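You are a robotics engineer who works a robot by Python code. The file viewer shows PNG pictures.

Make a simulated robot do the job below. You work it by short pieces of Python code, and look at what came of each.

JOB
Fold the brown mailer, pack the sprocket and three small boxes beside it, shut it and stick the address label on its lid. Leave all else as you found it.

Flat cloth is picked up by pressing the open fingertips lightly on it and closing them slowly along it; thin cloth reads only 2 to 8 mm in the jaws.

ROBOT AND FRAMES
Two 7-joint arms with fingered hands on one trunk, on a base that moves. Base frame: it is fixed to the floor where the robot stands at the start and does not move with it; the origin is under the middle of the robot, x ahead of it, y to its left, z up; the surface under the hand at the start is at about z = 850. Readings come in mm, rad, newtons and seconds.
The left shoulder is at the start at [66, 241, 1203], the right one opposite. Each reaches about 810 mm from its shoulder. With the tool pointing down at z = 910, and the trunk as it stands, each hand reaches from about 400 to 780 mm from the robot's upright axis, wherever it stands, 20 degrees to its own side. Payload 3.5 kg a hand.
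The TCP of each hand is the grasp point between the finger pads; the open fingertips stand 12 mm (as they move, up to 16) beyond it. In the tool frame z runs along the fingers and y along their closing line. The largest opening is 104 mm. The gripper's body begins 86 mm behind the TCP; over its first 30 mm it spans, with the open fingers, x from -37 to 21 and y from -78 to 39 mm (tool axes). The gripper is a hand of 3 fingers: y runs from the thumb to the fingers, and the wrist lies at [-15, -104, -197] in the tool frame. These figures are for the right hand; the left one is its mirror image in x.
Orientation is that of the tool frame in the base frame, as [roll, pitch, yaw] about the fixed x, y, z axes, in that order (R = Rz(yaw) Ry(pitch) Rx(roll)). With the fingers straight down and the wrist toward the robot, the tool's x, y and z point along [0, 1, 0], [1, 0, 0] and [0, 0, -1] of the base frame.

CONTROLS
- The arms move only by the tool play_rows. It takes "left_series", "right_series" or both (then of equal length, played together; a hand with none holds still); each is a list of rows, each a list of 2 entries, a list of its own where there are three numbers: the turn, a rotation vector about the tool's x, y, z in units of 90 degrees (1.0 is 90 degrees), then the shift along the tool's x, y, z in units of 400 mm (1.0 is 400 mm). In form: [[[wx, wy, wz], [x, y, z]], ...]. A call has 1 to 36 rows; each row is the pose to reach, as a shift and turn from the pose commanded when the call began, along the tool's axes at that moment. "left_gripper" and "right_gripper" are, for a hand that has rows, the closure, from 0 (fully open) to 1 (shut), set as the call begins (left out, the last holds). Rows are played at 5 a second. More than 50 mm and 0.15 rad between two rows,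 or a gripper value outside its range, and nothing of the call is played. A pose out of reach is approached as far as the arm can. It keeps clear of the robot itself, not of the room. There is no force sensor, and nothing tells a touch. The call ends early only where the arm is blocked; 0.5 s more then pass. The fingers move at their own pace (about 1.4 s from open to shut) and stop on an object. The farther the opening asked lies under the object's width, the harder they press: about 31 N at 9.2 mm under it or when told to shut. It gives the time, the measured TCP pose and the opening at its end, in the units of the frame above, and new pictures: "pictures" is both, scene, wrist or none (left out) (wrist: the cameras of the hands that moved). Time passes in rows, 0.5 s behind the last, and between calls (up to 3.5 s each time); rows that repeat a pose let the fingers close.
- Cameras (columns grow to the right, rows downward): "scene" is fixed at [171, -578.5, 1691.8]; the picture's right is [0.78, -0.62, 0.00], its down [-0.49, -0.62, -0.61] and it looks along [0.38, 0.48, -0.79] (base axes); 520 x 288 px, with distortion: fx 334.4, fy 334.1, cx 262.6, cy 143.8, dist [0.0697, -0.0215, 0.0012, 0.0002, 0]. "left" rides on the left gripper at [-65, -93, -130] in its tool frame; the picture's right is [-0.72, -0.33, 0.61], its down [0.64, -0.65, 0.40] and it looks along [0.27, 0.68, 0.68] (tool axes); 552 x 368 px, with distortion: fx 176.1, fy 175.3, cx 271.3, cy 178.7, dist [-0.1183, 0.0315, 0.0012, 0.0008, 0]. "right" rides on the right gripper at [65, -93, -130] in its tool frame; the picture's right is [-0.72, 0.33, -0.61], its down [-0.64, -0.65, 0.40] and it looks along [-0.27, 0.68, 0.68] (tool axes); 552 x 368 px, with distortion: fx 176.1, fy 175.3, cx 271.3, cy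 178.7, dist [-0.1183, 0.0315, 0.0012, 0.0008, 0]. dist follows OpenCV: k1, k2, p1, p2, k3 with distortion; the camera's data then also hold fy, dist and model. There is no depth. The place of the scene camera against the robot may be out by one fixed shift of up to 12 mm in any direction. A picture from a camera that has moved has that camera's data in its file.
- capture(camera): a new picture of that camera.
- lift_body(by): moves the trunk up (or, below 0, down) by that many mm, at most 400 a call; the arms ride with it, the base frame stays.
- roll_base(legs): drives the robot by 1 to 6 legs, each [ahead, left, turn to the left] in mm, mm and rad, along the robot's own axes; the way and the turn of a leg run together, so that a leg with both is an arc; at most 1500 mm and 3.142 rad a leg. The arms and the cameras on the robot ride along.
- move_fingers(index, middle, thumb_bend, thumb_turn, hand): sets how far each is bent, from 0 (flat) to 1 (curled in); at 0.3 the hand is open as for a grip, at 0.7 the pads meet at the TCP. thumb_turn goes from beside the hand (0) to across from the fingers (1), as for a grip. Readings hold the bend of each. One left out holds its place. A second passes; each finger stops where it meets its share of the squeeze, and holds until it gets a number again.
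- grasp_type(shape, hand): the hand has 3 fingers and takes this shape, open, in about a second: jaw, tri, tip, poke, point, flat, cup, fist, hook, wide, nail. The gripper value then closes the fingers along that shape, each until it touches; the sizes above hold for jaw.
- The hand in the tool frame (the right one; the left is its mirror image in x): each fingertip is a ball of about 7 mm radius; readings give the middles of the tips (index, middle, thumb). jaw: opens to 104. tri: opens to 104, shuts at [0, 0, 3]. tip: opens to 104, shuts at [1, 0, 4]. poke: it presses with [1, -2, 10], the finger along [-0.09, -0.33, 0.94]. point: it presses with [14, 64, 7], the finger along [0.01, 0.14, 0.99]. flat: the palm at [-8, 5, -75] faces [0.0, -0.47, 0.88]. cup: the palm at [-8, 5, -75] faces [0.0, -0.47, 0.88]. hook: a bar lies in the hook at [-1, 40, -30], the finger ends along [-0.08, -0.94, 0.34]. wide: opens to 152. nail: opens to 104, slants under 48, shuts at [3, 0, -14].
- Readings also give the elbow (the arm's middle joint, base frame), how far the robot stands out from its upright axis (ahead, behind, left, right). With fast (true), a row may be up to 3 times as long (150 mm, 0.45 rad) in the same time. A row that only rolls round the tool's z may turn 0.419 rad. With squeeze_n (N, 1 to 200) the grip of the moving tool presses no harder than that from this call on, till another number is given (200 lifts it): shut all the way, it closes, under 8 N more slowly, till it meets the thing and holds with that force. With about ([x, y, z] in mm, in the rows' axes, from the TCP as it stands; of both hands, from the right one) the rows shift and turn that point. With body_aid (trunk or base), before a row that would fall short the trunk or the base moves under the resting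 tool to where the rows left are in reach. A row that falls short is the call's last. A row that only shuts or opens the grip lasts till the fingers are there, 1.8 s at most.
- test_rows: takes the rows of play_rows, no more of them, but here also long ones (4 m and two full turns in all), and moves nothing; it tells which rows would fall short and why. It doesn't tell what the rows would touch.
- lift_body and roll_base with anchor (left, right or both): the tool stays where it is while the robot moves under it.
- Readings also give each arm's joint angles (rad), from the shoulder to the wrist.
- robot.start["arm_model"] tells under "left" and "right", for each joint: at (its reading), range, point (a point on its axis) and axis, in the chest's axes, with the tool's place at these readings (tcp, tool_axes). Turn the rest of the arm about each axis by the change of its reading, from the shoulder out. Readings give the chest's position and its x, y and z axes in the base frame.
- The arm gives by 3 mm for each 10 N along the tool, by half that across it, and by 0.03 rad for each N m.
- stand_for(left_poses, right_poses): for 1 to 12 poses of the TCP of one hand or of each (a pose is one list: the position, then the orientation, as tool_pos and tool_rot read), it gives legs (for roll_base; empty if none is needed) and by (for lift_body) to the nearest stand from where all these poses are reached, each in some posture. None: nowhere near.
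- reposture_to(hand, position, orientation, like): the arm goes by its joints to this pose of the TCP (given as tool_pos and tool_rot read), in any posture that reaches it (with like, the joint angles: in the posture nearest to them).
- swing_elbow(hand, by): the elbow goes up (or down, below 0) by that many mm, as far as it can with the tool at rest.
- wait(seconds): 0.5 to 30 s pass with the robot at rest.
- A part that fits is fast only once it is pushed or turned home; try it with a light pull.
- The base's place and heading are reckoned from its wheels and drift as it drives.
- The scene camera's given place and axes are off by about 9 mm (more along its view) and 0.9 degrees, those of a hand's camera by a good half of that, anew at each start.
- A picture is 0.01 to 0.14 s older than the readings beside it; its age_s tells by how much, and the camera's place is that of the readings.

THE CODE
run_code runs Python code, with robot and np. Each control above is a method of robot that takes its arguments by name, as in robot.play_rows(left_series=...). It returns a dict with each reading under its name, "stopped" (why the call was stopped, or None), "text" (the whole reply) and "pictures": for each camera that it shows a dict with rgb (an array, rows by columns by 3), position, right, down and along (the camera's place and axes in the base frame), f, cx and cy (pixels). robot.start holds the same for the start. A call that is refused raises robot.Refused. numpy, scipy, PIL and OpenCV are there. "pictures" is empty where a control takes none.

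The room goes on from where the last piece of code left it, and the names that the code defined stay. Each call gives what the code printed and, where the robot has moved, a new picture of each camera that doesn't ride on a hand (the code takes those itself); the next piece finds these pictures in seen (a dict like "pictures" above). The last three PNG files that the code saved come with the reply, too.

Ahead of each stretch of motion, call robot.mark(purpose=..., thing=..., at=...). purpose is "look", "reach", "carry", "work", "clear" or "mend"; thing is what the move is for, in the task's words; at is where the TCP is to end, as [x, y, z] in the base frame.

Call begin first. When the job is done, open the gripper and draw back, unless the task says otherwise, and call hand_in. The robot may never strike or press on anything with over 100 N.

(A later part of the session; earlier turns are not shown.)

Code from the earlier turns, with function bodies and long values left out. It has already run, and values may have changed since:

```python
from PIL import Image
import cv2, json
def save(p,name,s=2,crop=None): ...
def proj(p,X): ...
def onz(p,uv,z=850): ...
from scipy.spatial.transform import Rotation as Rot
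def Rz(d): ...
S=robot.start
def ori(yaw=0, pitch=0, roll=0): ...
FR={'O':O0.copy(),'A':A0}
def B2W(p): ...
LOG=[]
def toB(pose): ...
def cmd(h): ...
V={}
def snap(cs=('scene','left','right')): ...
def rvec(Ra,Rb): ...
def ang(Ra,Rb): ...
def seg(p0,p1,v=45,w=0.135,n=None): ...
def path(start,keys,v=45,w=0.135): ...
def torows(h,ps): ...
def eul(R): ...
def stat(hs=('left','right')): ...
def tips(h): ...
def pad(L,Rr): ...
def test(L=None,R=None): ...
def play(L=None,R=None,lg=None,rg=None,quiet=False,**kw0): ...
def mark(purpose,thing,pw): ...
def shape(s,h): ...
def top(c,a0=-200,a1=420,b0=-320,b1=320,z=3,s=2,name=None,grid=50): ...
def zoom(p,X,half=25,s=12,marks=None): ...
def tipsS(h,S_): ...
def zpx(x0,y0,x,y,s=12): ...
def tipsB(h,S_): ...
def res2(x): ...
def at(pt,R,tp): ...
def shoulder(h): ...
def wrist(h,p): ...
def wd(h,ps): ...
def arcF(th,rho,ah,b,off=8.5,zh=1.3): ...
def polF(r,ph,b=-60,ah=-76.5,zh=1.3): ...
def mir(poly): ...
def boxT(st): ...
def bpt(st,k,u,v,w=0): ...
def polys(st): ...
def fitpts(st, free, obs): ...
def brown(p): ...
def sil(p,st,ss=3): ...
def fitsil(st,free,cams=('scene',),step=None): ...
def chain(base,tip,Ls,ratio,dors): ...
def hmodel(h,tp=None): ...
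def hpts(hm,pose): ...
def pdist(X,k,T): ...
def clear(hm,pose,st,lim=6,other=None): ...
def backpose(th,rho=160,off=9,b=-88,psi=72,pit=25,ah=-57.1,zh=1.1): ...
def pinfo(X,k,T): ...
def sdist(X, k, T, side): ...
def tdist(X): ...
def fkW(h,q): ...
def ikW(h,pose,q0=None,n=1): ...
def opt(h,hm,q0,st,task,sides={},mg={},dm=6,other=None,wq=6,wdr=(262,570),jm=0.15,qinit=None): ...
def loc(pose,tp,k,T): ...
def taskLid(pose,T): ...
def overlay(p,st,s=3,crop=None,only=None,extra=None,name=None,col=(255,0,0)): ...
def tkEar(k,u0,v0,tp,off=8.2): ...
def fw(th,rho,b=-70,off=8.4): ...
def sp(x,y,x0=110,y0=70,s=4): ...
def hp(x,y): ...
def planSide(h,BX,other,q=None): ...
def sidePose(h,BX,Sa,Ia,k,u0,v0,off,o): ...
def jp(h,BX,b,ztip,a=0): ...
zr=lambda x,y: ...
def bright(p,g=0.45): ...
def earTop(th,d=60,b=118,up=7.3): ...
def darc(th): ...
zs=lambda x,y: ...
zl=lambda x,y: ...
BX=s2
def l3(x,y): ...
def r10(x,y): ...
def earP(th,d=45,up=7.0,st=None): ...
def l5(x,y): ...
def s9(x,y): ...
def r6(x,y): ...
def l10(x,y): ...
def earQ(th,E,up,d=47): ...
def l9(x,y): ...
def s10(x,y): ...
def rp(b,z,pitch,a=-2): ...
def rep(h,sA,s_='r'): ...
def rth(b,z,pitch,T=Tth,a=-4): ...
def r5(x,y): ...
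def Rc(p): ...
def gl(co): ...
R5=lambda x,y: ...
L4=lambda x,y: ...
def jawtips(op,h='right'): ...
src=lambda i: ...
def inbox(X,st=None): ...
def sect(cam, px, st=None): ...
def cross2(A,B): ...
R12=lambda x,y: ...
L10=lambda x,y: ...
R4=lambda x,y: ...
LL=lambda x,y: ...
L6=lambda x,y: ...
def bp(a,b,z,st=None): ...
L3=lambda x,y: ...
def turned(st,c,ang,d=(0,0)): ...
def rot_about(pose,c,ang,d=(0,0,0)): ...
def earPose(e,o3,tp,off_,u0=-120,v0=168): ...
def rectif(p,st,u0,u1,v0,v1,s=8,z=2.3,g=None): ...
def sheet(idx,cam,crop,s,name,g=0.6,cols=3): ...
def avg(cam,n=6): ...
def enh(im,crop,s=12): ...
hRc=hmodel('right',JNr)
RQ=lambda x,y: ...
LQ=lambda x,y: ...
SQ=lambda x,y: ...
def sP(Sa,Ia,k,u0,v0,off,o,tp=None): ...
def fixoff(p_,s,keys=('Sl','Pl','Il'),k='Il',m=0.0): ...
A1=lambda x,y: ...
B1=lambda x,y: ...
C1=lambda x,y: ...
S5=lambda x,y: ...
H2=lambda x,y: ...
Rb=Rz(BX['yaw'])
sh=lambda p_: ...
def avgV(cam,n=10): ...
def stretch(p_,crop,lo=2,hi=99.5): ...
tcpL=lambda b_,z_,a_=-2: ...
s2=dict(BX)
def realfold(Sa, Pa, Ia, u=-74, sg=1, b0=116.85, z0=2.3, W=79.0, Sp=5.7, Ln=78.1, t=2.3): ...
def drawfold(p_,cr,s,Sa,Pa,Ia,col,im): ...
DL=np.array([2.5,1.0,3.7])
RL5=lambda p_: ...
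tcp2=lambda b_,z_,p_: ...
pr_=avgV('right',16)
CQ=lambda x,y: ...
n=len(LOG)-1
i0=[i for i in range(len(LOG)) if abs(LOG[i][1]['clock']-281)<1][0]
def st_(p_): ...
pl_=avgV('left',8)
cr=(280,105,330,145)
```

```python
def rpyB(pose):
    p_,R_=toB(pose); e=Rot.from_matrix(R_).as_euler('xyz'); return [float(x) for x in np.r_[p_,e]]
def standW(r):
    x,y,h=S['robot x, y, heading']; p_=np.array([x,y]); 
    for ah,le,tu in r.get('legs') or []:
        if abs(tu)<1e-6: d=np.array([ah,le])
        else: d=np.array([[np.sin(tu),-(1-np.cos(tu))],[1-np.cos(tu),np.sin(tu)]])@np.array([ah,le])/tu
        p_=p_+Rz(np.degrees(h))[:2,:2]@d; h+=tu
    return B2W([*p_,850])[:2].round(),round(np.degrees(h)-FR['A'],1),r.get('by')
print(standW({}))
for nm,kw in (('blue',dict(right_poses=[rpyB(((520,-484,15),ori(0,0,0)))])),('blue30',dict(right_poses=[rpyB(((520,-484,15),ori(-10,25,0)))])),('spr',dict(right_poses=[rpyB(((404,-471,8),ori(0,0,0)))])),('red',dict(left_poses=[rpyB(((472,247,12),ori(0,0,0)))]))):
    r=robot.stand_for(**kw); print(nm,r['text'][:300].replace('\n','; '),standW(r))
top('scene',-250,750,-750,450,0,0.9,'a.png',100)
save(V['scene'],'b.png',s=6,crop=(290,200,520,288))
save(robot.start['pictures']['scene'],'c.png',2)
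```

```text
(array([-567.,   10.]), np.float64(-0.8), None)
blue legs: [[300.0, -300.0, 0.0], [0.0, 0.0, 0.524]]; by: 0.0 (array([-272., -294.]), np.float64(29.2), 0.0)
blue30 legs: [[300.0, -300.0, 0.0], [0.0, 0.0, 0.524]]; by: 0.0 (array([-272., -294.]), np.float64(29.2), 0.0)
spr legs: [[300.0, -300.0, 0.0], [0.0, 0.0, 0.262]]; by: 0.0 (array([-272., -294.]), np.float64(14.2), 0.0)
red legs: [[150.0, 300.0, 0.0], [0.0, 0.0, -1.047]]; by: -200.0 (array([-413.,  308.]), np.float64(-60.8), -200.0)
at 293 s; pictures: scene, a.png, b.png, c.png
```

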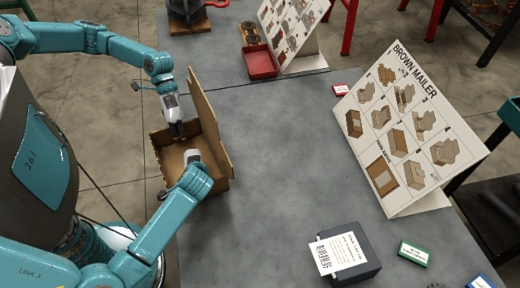

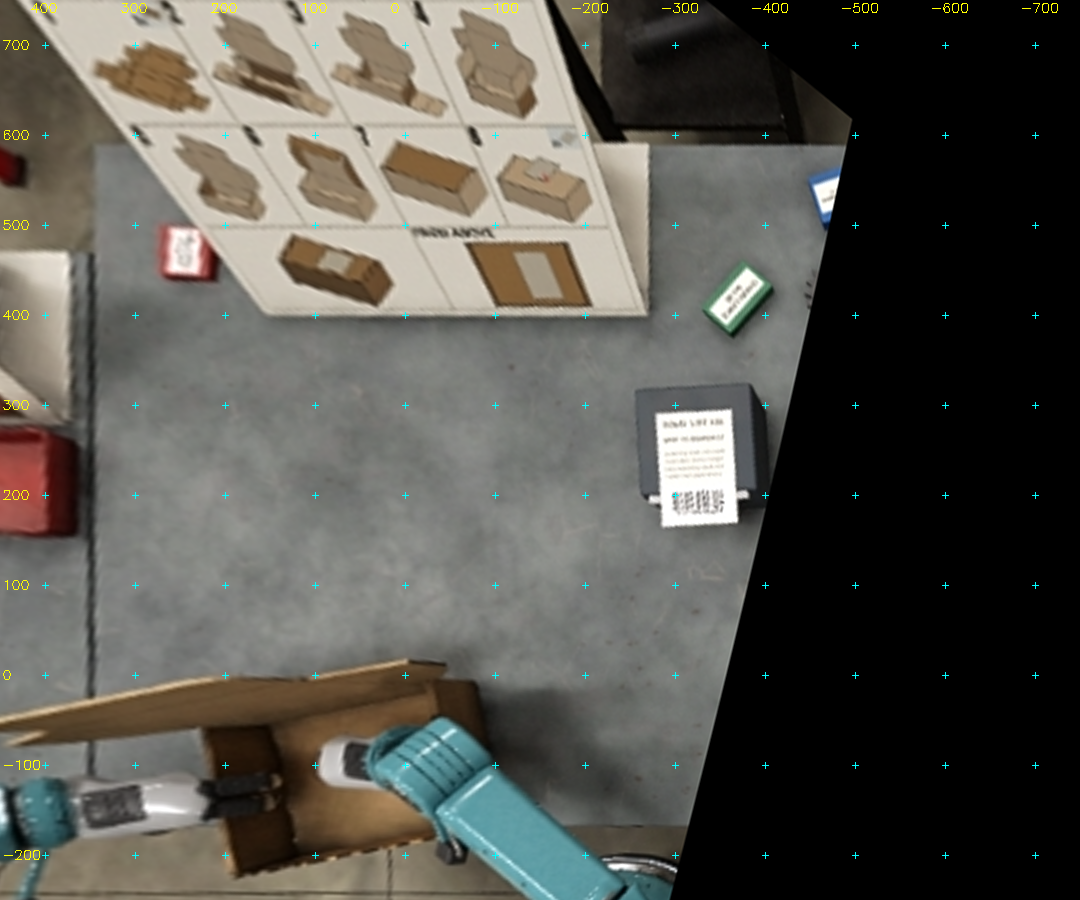

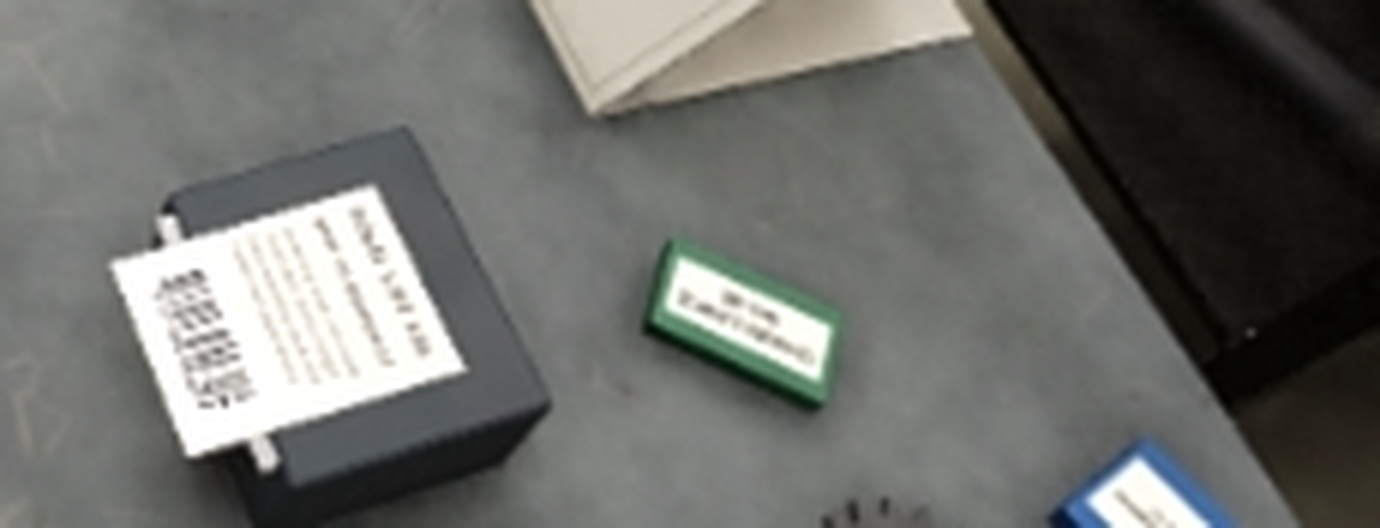

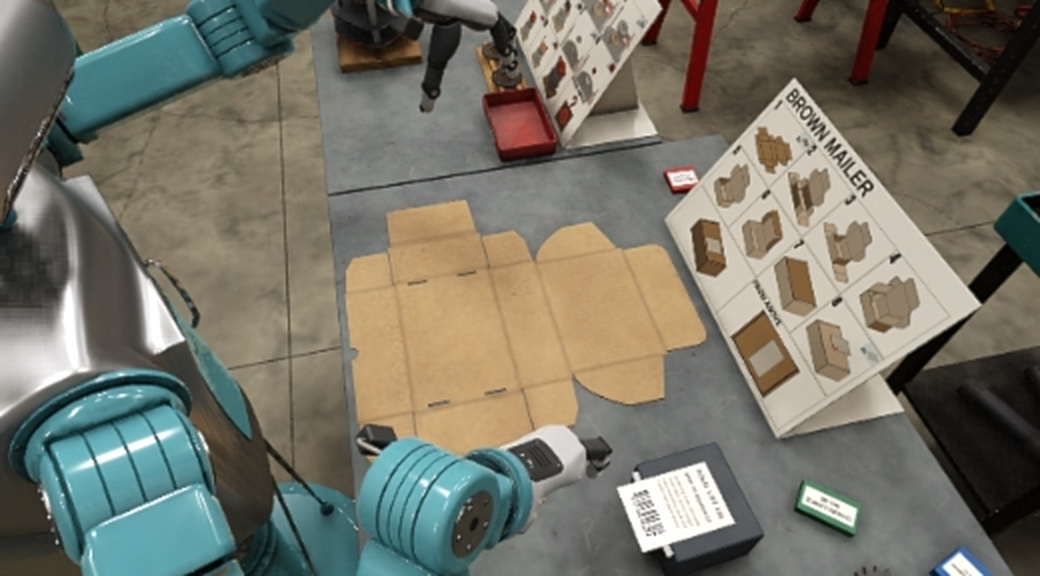

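```python
ax=B2W([S['robot x, y, heading'][0],S['robot x, y, heading'][1],850]); print(ax)
def rings(p_,s=2,name=None,rs=((-850+100,240),(-100,150),(0,150),(100,150),(353,150))):
    im=np.array(Image.fromarray(p_['rgb']).resize((int(p_['rgb'].shape[1]*s),int(p_['rgb'].shape[0]*s)),Image.LANCZOS))
    for (z_,r_),col in zip(rs,((255,0,0),(0,255,0),(255,255,0),(255,0,255),(0,0,255),(255,128,0))):
        t=np.linspace(0,2*np.pi,90); X=np.c_[ax[0]+r_*np.cos(t),ax[1]+r_*np.sin(t),np.full(90,z_)]
        ok=((X-p_['position'])@p_['along'])/np.linalg.norm(X-p_['position'],axis=1)>0.42
        for q_ in proj(p_,X[ok]) if ok.any() else []: cv2.circle(im,(int(q_[0]*s),int(q_[1]*s)),2,col,-1)
    Image.fromarray(im).save(name)
i5=[i for i in range(len(LOG)) if abs(LOG[i][1]['clock']-285)<0.9][0]
rings(LOG[i5][3]['left'],2,'a.png'); rings(V['scene'],2,'b.png'); rings(LOG[-1][3]['right'],2,'c.png')
for a_ in (300,400,500,560,620):
    p_=(np.array([a_,-230,20.]),ori(0,0,0)); r=robot.test_rows(right_series=torows('right',[p_])); print(a_,r['text'].split('\n')[0][:330])
```

```text
[-567.49907285    9.86450861    0.        ]
300 right hand would fall short: row 1 (row 1: the arm is stretched; short by 175.0 mm and 0.593 rad; no clear posture reaches the last pose from here; it does with the base 100.0 mm ahead and 0.0 to the left and the trunk moved by -300.0; with body_aid the robot looks for a place from which the rows are in reach)
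400 right hand would fall short: row 1 (row 1: the arm is stretched; short by 299.0 mm and 0.82 rad; no clear posture reaches the last pose from here; it does with the base 200.0 mm ahead and 0.0 to the left and the trunk moved by -300.0; with body_aid the robot looks for a place from which the rows are in reach)
500 right hand would fall short: row 1 (row 1: the arm is stretched; short by 415.0 mm and 0.977 rad; no clear posture reaches the last pose from here; it does with the base 300.0 mm ahead and 0.0 to the left and the trunk moved by -300.0; with body_aid the robot looks for a place from which the rows are in reach)
560 right hand would fall short: row 1 (row 1: the arm is stretched; short by 482.0 mm and 1.065 rad; no clear posture reaches the last pose from here; it does with the base 450.0 mm ahead and 0.0 to the left; with body_aid the robot looks for a place from which the rows are in reach)
620 right hand would fall short: row 1 (row 1: the arm is stretched; short by 547.0 mm and 1.117 rad; no clear posture reaches the last pose from here; it does with the base 450.0 mm ahead and 0.0 to the left and the trunk moved by -150.0; with body_aid the robot looks for a place from which the rows are in reach)
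at 293 s; pictures: scene, a.png, b.png, c.png
```

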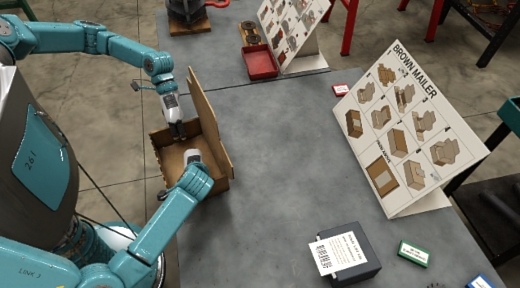

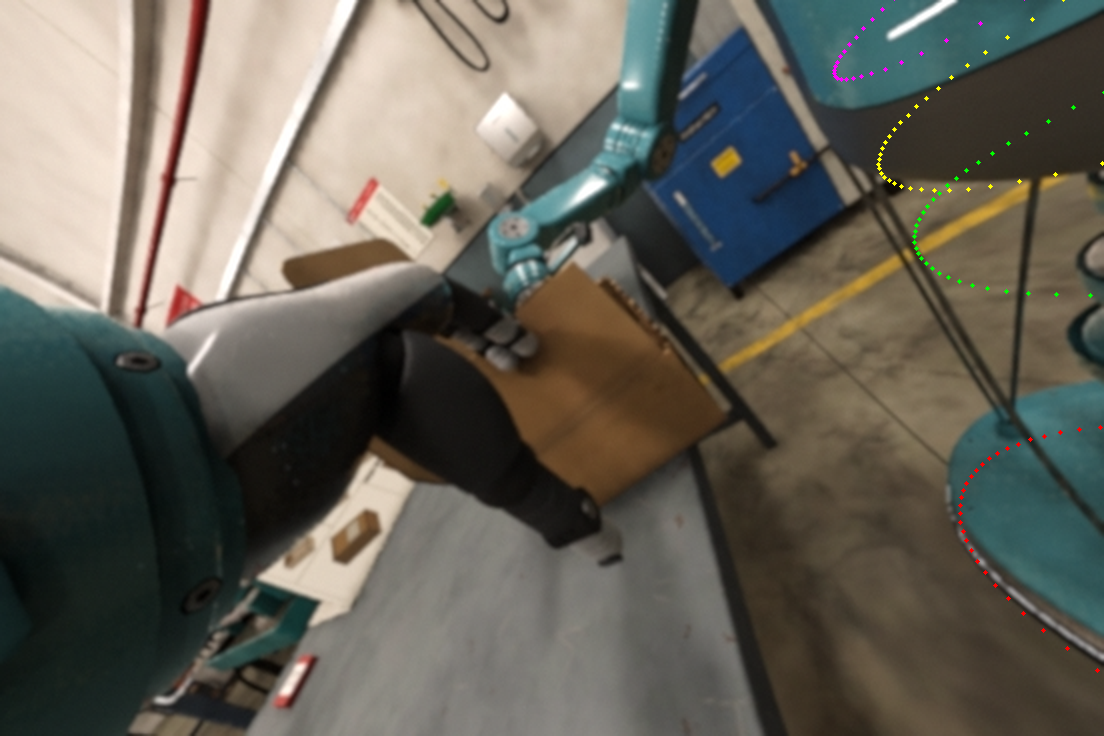

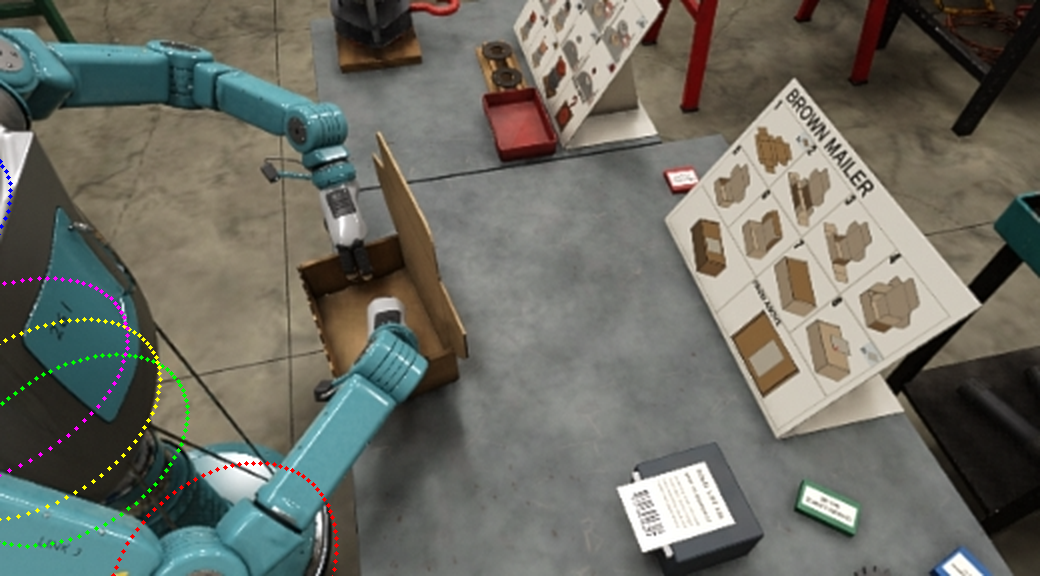

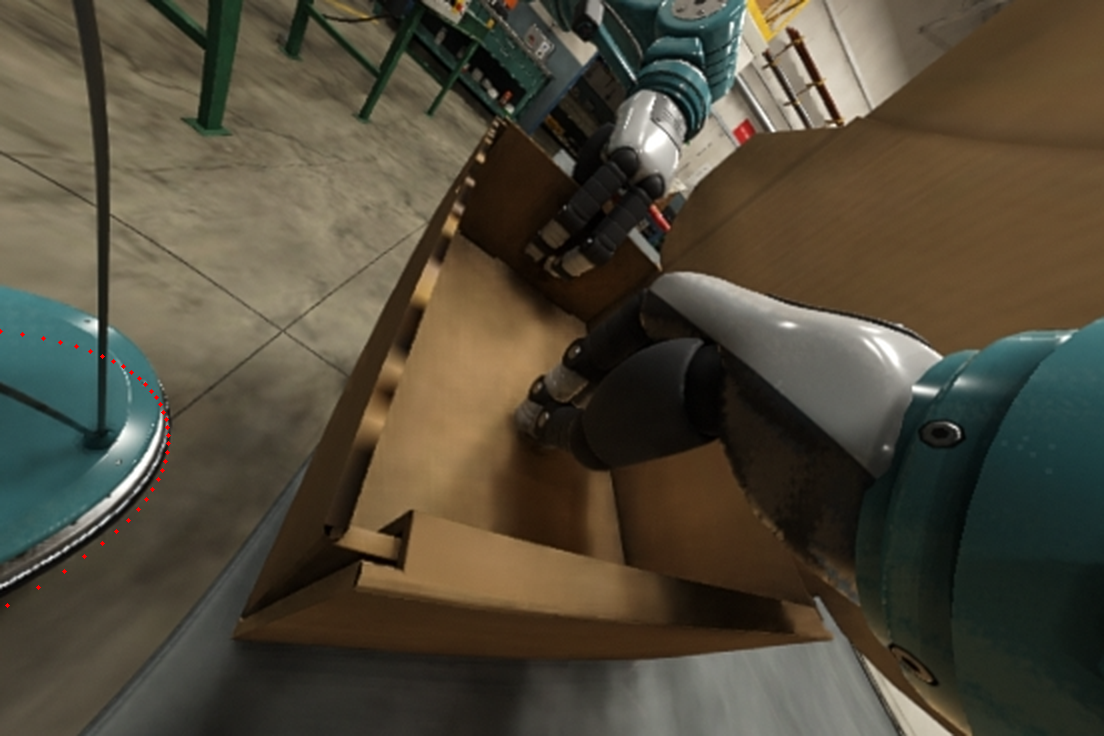

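```python
DL=np.array([3.7,3.0,2.0])
tcp2=lambda b_,z_,p_:(bp(-1,b_,z_)-DL,RL5(p_))
play(L=[tcp2(117.3,28.5,4),tcp2(117,27,0),tcp2(117,26.5,-1)])
snap(); print(inbox(tips('left')).round(1))
pr2=avgV('right',12); cr=(222,105,302,175)
Image.fromarray(np.hstack([st_(pr_),st_(pr2)])).save('a.png')
save(bright(V['left'],0.8),'b.png',s=6,crop=(230,100,410,290))
```

```text
left at [-129.8  135.3   29.8] [-78.3  -0.4   0.7] dev [2.8 3.5 5.3] 0.9deg open 14.0 q [ 0.89  0.79 -0.96  1.92  1.33 -1.14 -0.48]
   tips [[-134.0, 126.6, 27.4], [-117.9, 129.0, 28.1], [-132.2, 145.1, 29.5]] tool [[-5.9, 7.7, 2.3], [10.4, 8.6, 1.8], [-0.4, -10.1, 0.4]]
[[ -7.6 110.   27.4]
 [  8.7 109.2  28.1]
 [ -2.2 127.8  29.5]]
at 294 s; pictures: scene, a.png, b.png
```

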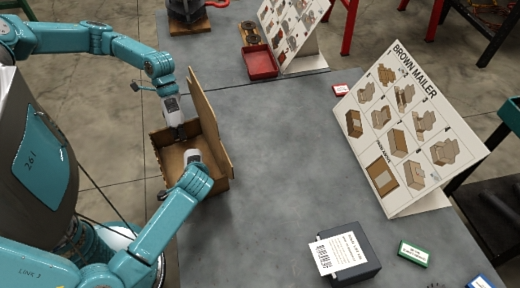

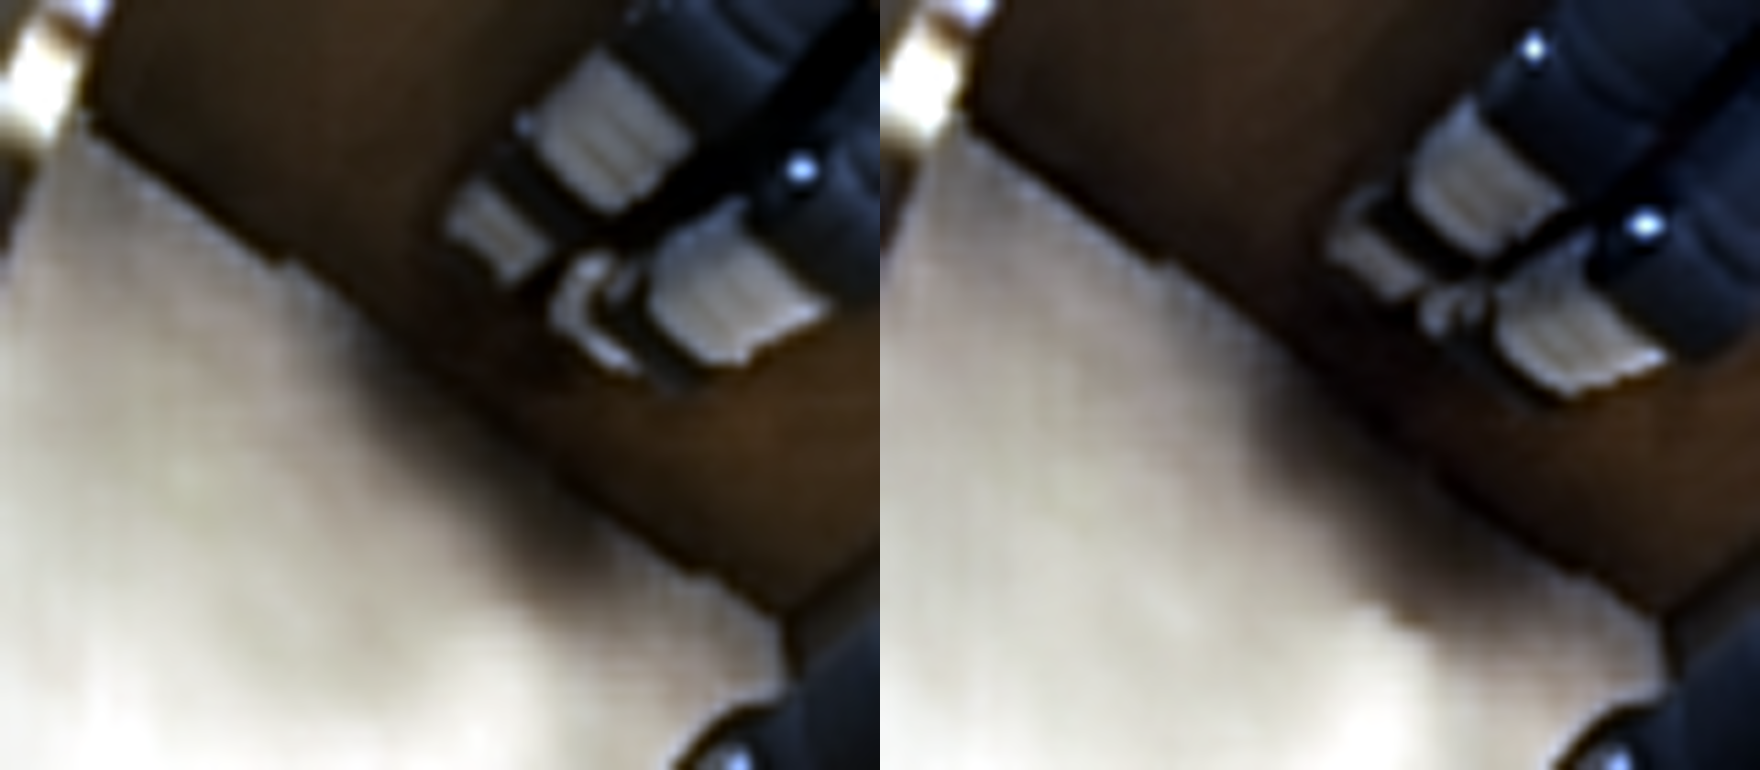

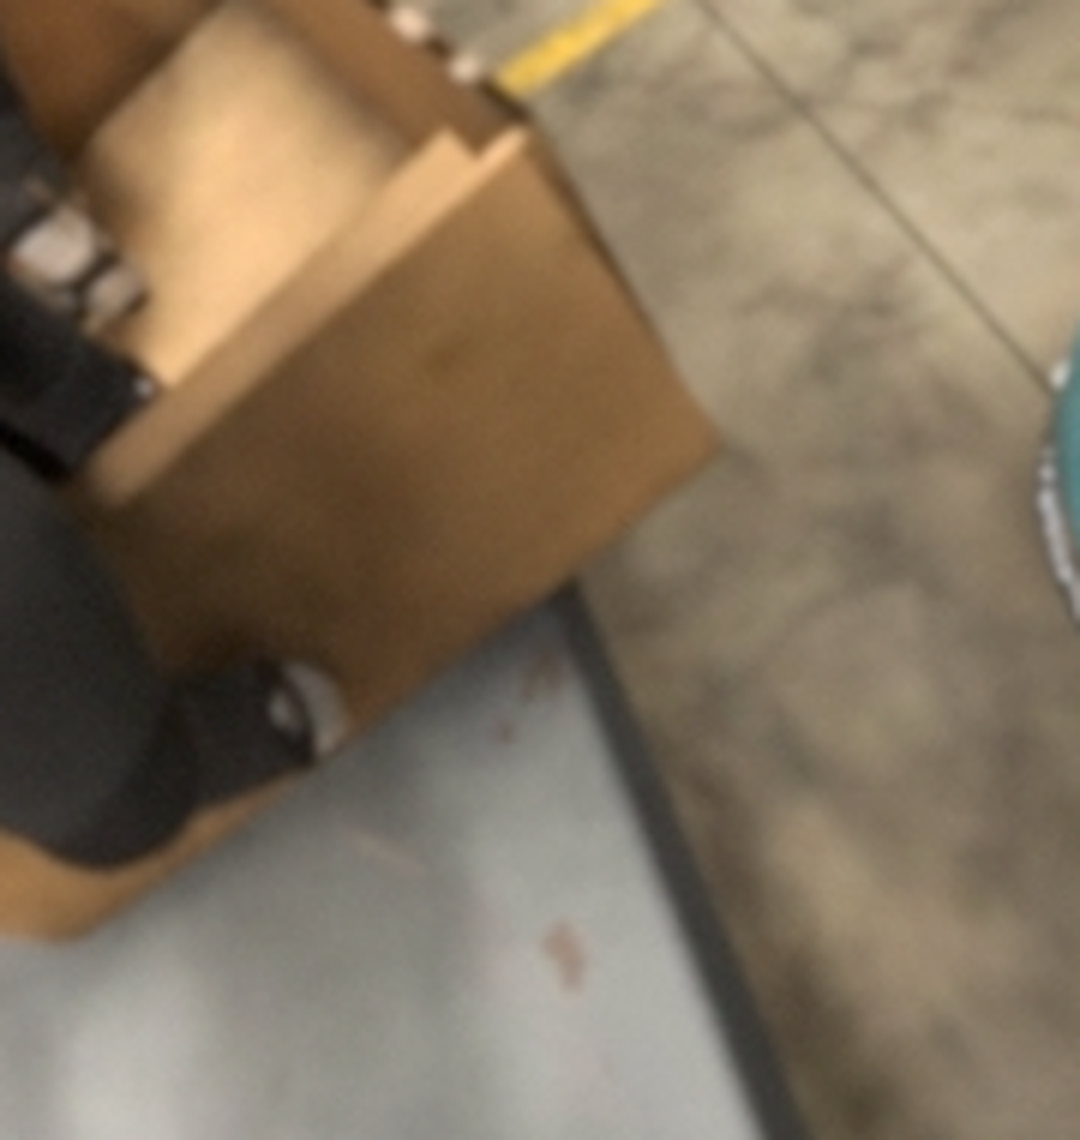

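```python
pL,RL0=cmd('left'); pC,RC=cmd('right')
BT=dict(BX); BT.update(a=2,b=-55,yaw=48)
def carry(pose,s0,s1):
    R_=Rz(s1['yaw']-s0['yaw']); c0=np.array([s0['a'],s0['b'],0]); c1=np.array([s1['a'],s1['b'],0]); return (R_@(pose[0]-c0)+c1,R_@pose[1])
def mix(s0,s1,t):
    s=dict(s0); s.update({k:s0[k]+(s1[k]-s0[k])*t for k in ('a','b','yaw')}); return s
ts=[0,0,0.04,0.13,0.26,0.41,0.57,0.72,0.85,0.95,1.0]
Lr=[carry((pL+[0,0,1.5],RL0),BX,mix(BX,BT,t)) for t in ts]
Rr=[(pC+[0,0,12],RC)]+path((pC+[0,0,12],RC),[(pC+[-5,-12,115],Rb@ori(68,10,0),42),(np.array([-150,-150,175.]),ori(50,10,0),45),(np.array([-215,-262,178.]),ori(25,10,0),40)])
print(len(Lr),len(Rr),wd('left',Lr),wd('right',Rr))
hl_=hmodel('left')
print([clear(hRc,r_,mix(BX,BT,ts[min(i,len(ts)-1)]),lim=12,other=(hl_,Lr[min(i,len(Lr)-1)])) for i,r_ in enumerate(Rr)][1:])
test(L=Lr,R=Rr)
```

```text
11 12 [382, 382, 381, 379, 377, 377, 379, 383, 390, 396, 399] [455, 436, 420, 408, 371, 337, 306, 279, 254, 232, 214, 199]
[{}, {}, {}, {}, {}, {}, {}, {}, {}, {}, {}]
12 rows: right hand would fall short: row 10, 11, 12 (row 10: joint 4 at its end (1 is at the shoulder); short by 8.0 mm and 0.035 rad; the last pose is in reach with the trunk moved by 100.0 mm; with body_aid the robot looks for a place from which the rows are in reach)
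left fingertips at the last pose, as now bent (base frame): [[375.0, -24.0, 878.0], [390.0, -19.0, 879.0], [373.0, -5.0, 879.0]]
right fingertips at the last pose, as now bent (base frame): [[147.0, -210.0, 1025.0], [147.0, -225.0, 1027.0], [147.0, -217.0, 1029.0]]
at 294 s; pictures: scene
```

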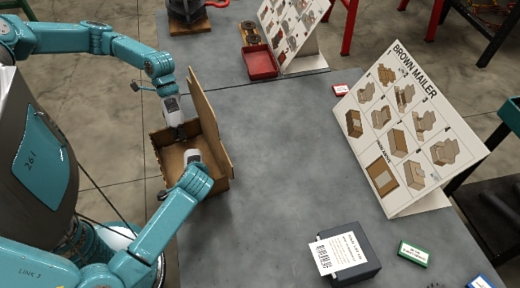

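```python
Rr=[(pC+[0,0,12],RC)]+path((pC+[0,0,12],RC),[(pC+[-5,-14,112],Rb@ori(68,10,0),42),(np.array([-100,-170,160.]),ori(45,10,0),48),(np.array([-105,-385,150.]),ori(-5,8,0),48)])
print(len(Rr),wd('right',Rr)); print([clear(hRc,r_,mix(BX,BT,ts[min(i,len(ts)-1)]),lim=12,other=(hl_,Lr[min(i,len(Lr)-1)])) for i,r_ in enumerate(Rr)][1:])
test(L=Lr,R=Rr)
mark('carry','brown mailer',Lr[-1][0])
play(L=Lr,R=Rr,lg=0.93,squeeze_n=45)
snap(); s2=dict(BT); s2.update(Sl=90,Pl=90,Il=90)
overlay(V['scene'],s2,5,(130,40,310,220),name='a.png'); overlay(bright(V['left'],0.8),s2,2,name='b.png'); overlay(bright(V['right'],0.7),s2,2,name='c.png');
```

```text
16 [455, 436, 421, 408, 386, 366, 348, 333, 321, 312, 306, 302, 300, 301, 305, 311]
[{}, {}, {}, {}, {}, {}, {}, {}, {}, {}, {}, {}, {}, {}, {}]
16 rows: every row is in reach
left fingertips at the last pose, as now bent (base frame): [[375.0, -24.0, 878.0], [390.0, -19.0, 879.0], [373.0, -5.0, 879.0]]
right fingertips at the last pose, as now bent (base frame): [[201.0, -369.0, 1000.0], [193.0, -382.0, 1002.0], [198.0, -375.0, 1004.0]]
left at [-81.6  18.2  31.2] [-42.   -0.1  -0.1] dev [5.2 0.3 5.2] 0.9deg open 10.2 q [ 0.92  0.39 -1.04  1.84  0.64 -1.29  0.43]
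   tips [[-77.9, 7.1, 27.6], [-66.3, 20.1, 28.8], [-89.6, 25.4, 29.7]] tool [[-5.8, 10.2, 3.6], [11.7, 10.1, 2.4], [0.0, -10.8, 1.5]]
right at [-104.2 -386.5  154.3] [-5.2  8.1 -1.5] dev [ 0.8 -1.5  4.3] 1.5deg open 0.0 q [ 0.27  1.52 -0.19  2.24  0.89 -1.04  0.91]
   tips [[-105.4, -380.4, 151.3], [-102.4, -396.8, 151.3], [-100.2, -388.4, 155.8]] tool [[6.0, -2.1, 2.6], [-10.0, 2.3, 3.6], [-1.6, 4.3, -0.9]]
at 297 s; pictures: scene, a.png, b.png, c.png
```

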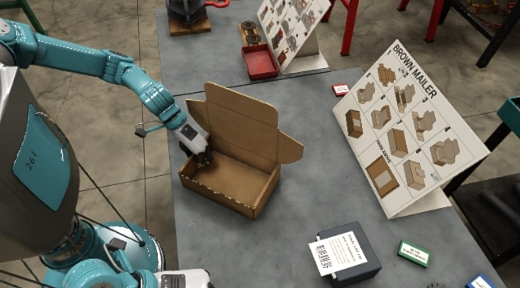

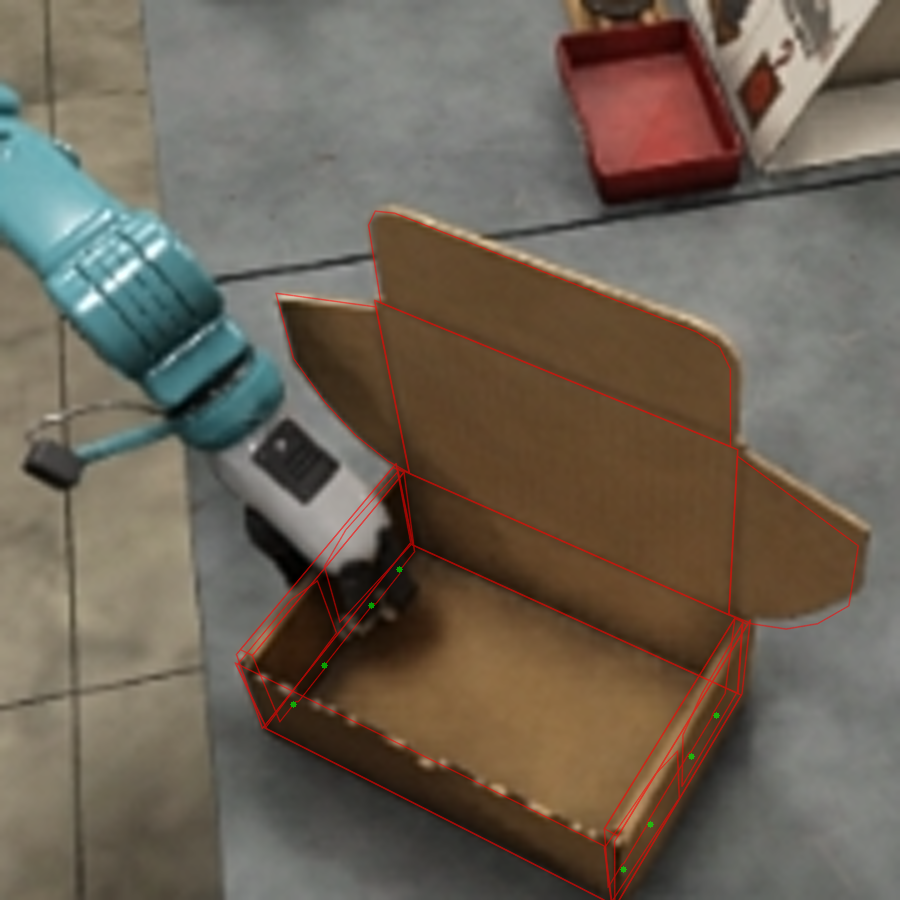

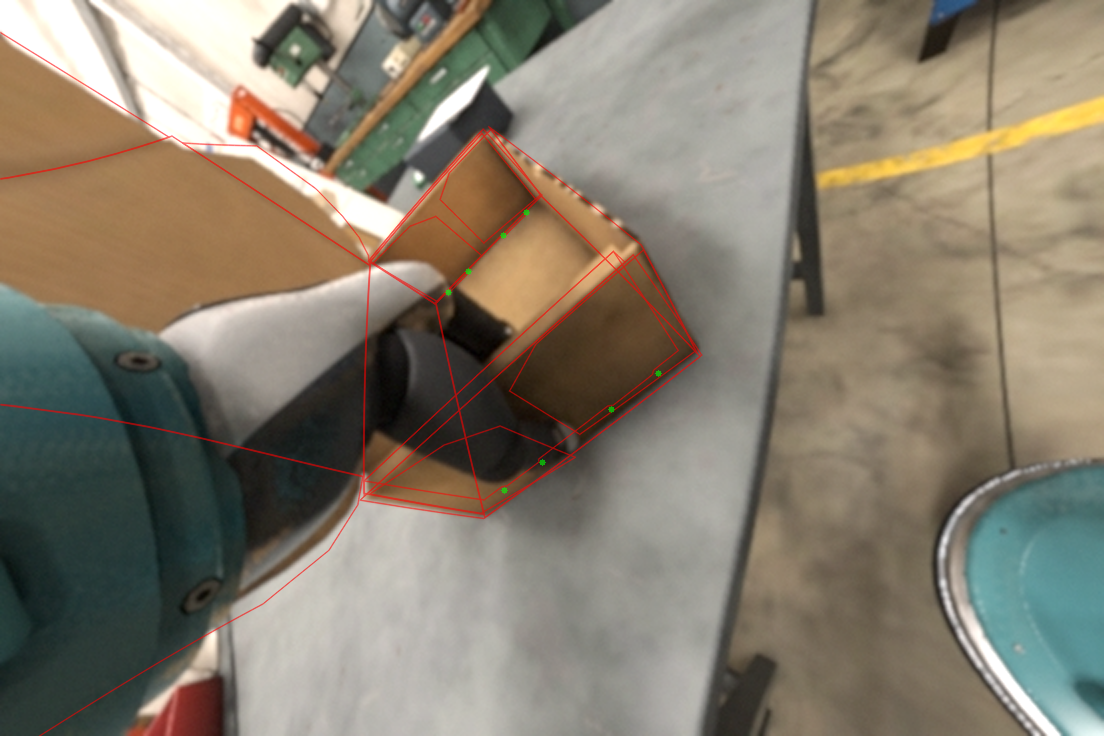

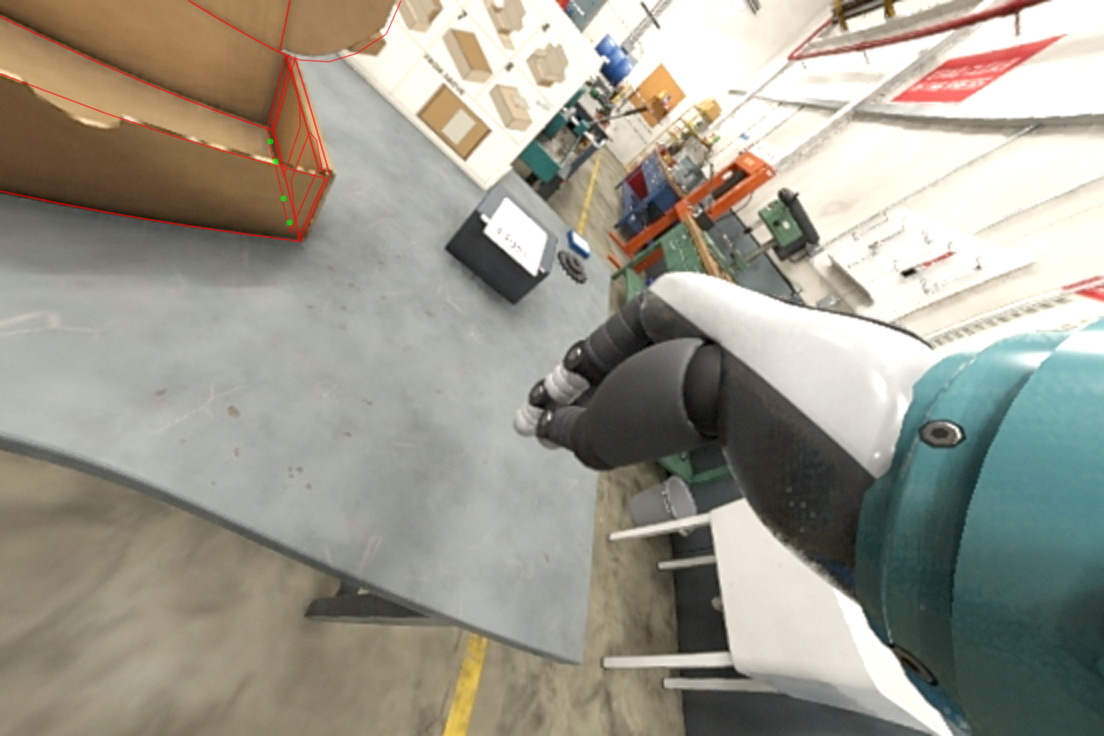

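```python
BX.update(BT); BX.update(a=6,b=-54,Sl=90,Pl=90,Il=90,Dr=0,EBl=90); Rb=Rz(BX['yaw'])
pL,RL0=cmd('left')
Lr=[(pL+[0,0,1],RL0),(pL+[0,0,8],RL0),(pL+[0,0,35],RL0),(pL+Rb@np.array([-8,0,72]),RL0),(pL+Rb@np.array([-25,5,105]),RL0)]
mark('clear','brown mailer left side wall',Lr[-1][0])
play(L=Lr,lg=0.55)
rc_=V['right']
for nm,px,z_ in (('leg foot',(305,614),-850),('leg foot2',(314,598),-850),('table corner',(583,660),0),('edge',(0,436),0),('white leg',(602,662),-850),('white leg2',(610,538),-850)): print(nm,onz(rc_,(px[0]/2,px[1]/2),z_).round())
lc_=V['left']
for nm,px,z_ in (('leg foot',(822,314),-850),('leg foot2',(806,314),-850),('left leg foot',(776,664),-850),('left leg foot2',(758,654),-850)): print(nm,onz(lc_,(px[0]/2,px[1]/2),z_).round())
snap()
overlay(avgV('scene',6),None,7,(165,70,315,230),name='a.png'); overlay(bright(V['left'],0.8),None,2,name='b.png'); overlay(bright(avgV('right',6),0.8),None,6,(200,70,330,170),name='c.png');
```

```text
left at [-102.6    3.4  137. ] [-41.8  -0.1   0.1] dev [4.6 0.7 6. ] 0.9deg open 46.4 q [ 1.09  0.32 -0.96  1.99  0.77 -1.58  0.54]
   tips [[-83.6, -20.8, 134.2], [-73.1, -9.0, 133.7], [-125.4, 24.0, 134.6]] tool [[-5.4, 30.3, 2.7], [10.4, 30.3, 3.2], [0.2, -30.7, 2.5]]
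leg foot [[-143. -540. -850.]]
leg foot2 [[-107. -541. -850.]]
table corner [[-166. -599.    0.]]
edge [[-169. -204.    0.]]
white leg [[   -3. -1626.  -850.]]
white leg2 [[  495. -1634.  -850.]]
leg foot [[-141. -543. -850.]]
leg foot2 [[-103. -543. -850.]]
left leg foot [[-144.  294. -850.]]
left leg foot2 [[-110.  293. -850.]]
Traceback (most recent call last):
  File "code243", line 11, in <module>
    overlay(avgV('scene',6),None,7,(165,70,315,230),name='a.png'); overlay(bright(V['left'],0.8),None,2,name='b.png'); overlay(bright(avgV('right',6),0.8),None,6,(200,70,330,170),name='c.png');
    ~~~~~~~^^^^^^^^^^^^^^^^^^^^^^^^^^^^^^^^^^^^^^^^^^^^^^^^^^^^^^
  File "code48", line 7, in overlay
    return _ov(p,st,s,crop,only,np.array(ex) if ex else None,name,col)
  File "code30", line 44, in overlay
    if name: Image.fromarray(im).save(name)
             ~~~~~~~~~~~~~~~^^^^
TypeError: Cannot handle this data type: (1, 1, 3), <f8
at 299 s; pictures: scene
```

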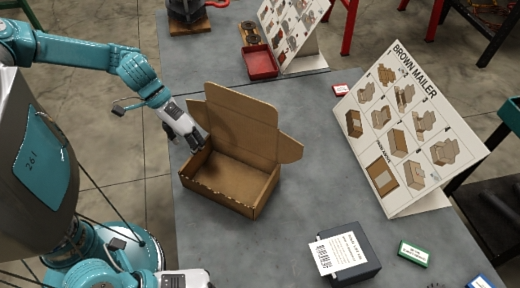

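```python
overlay(bright(avgV('scene',6),0.7),None,7,(165,70,315,230),name='a.png'); overlay(bright(avgV('left',6),0.8),None,5,(200,90,420,310),name='b.png'); overlay(bright(avgV('right',6),0.8),None,8,(200,70,330,170),name='c.png');
```

```text
at 299 s; pictures: a.png, b.png, c.png
```

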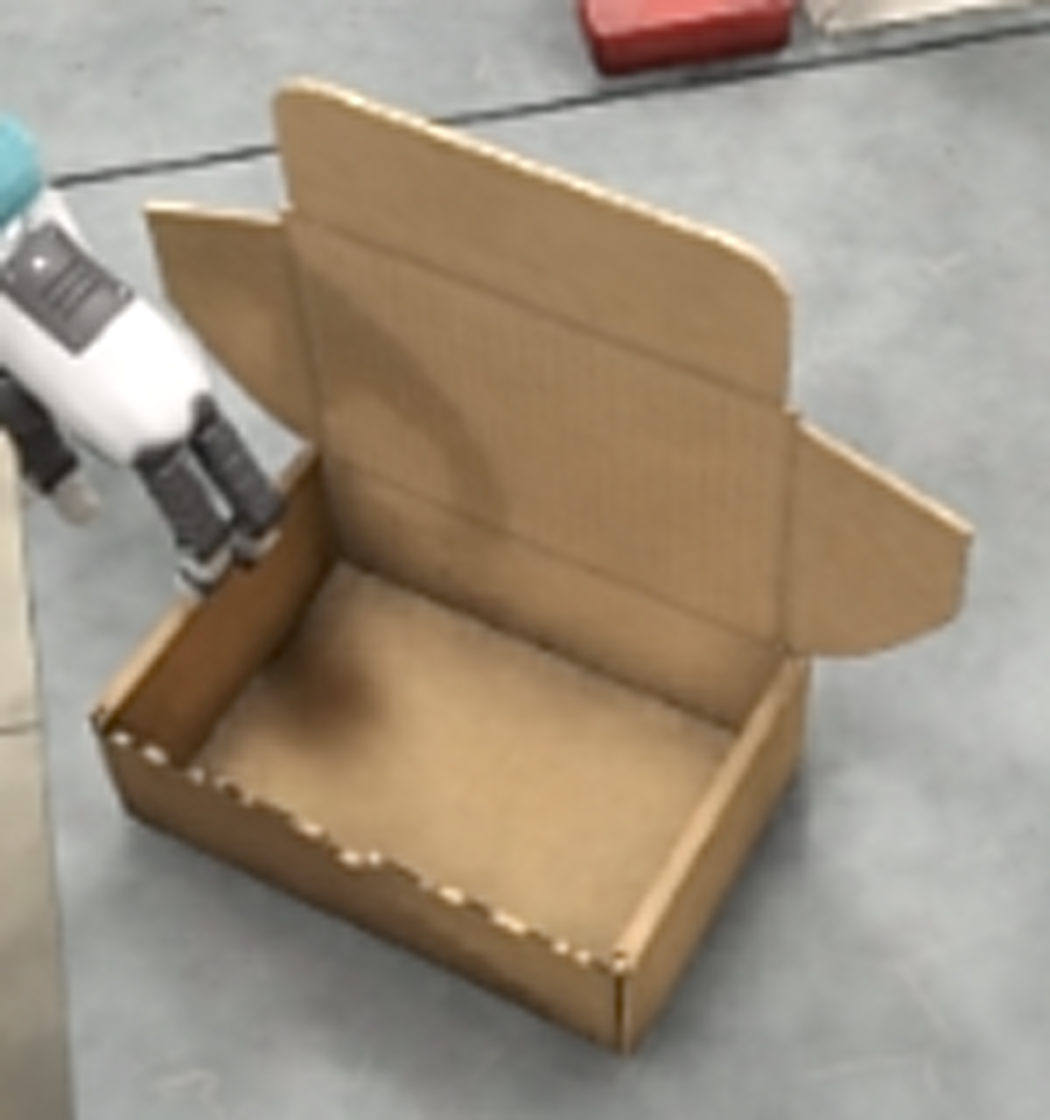

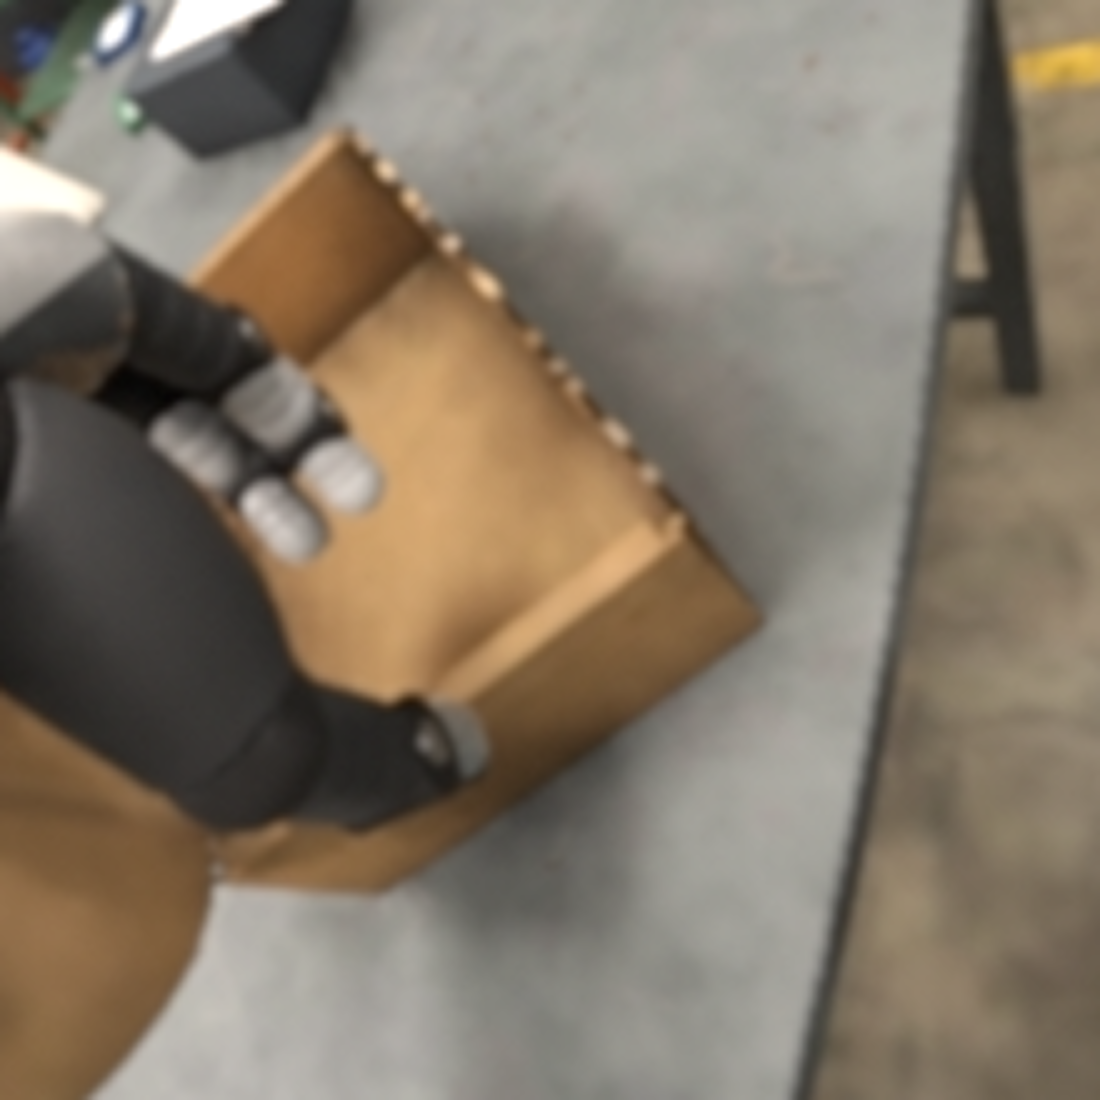

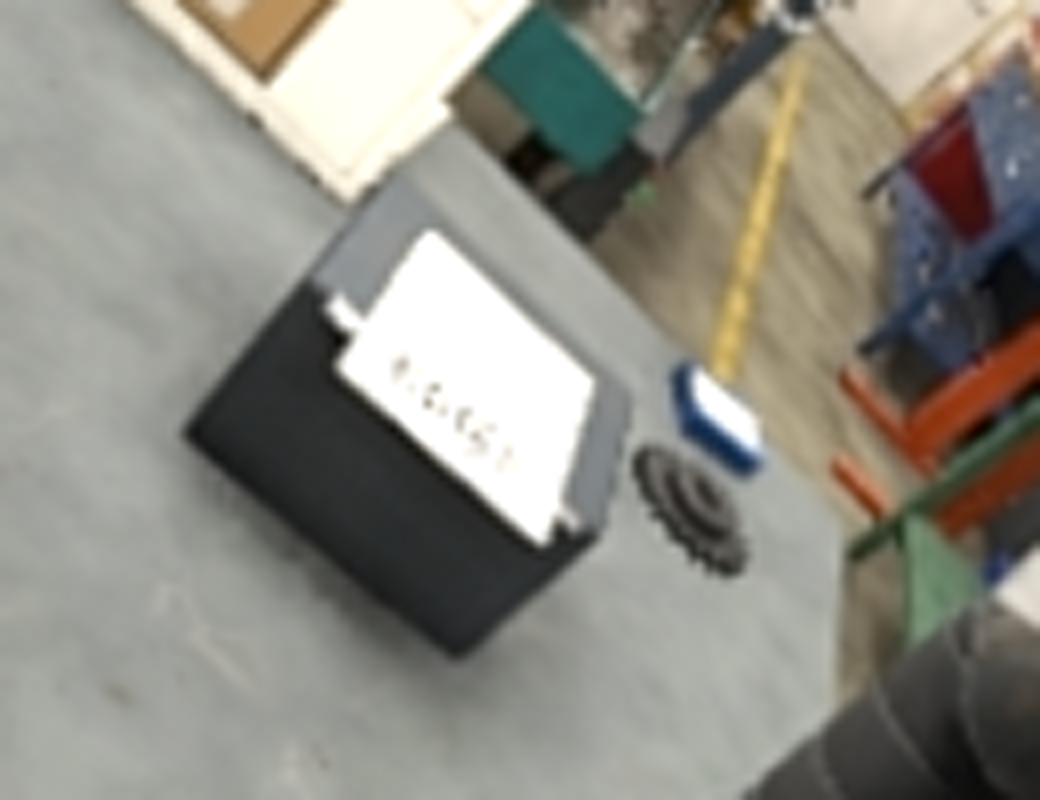

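```python
def u8(p_): q_=dict(p_); q_['rgb']=np.clip(p_['rgb'],0,255).astype(np.uint8); return q_
sc_=u8(avgV('scene',10)); rc_=u8(avgV('right',10)); lc_=u8(avgV('left',10))
ims=[]
for p_ in (sc_,rc_):
    top(p_,330,600,-580,-310,16,3,'t.png',50); ims.append(np.array(Image.open('t.png').convert('RGB')))
Image.fromarray(np.hstack(ims)).save('a.png')
save(sc_,'b.png',s=14,crop=(385,230,500,288))
save(sc_,'c.png',s=24,crop=(325,76,360,104))
```

```text
at 299 s; pictures: a.png, b.png, c.png
```

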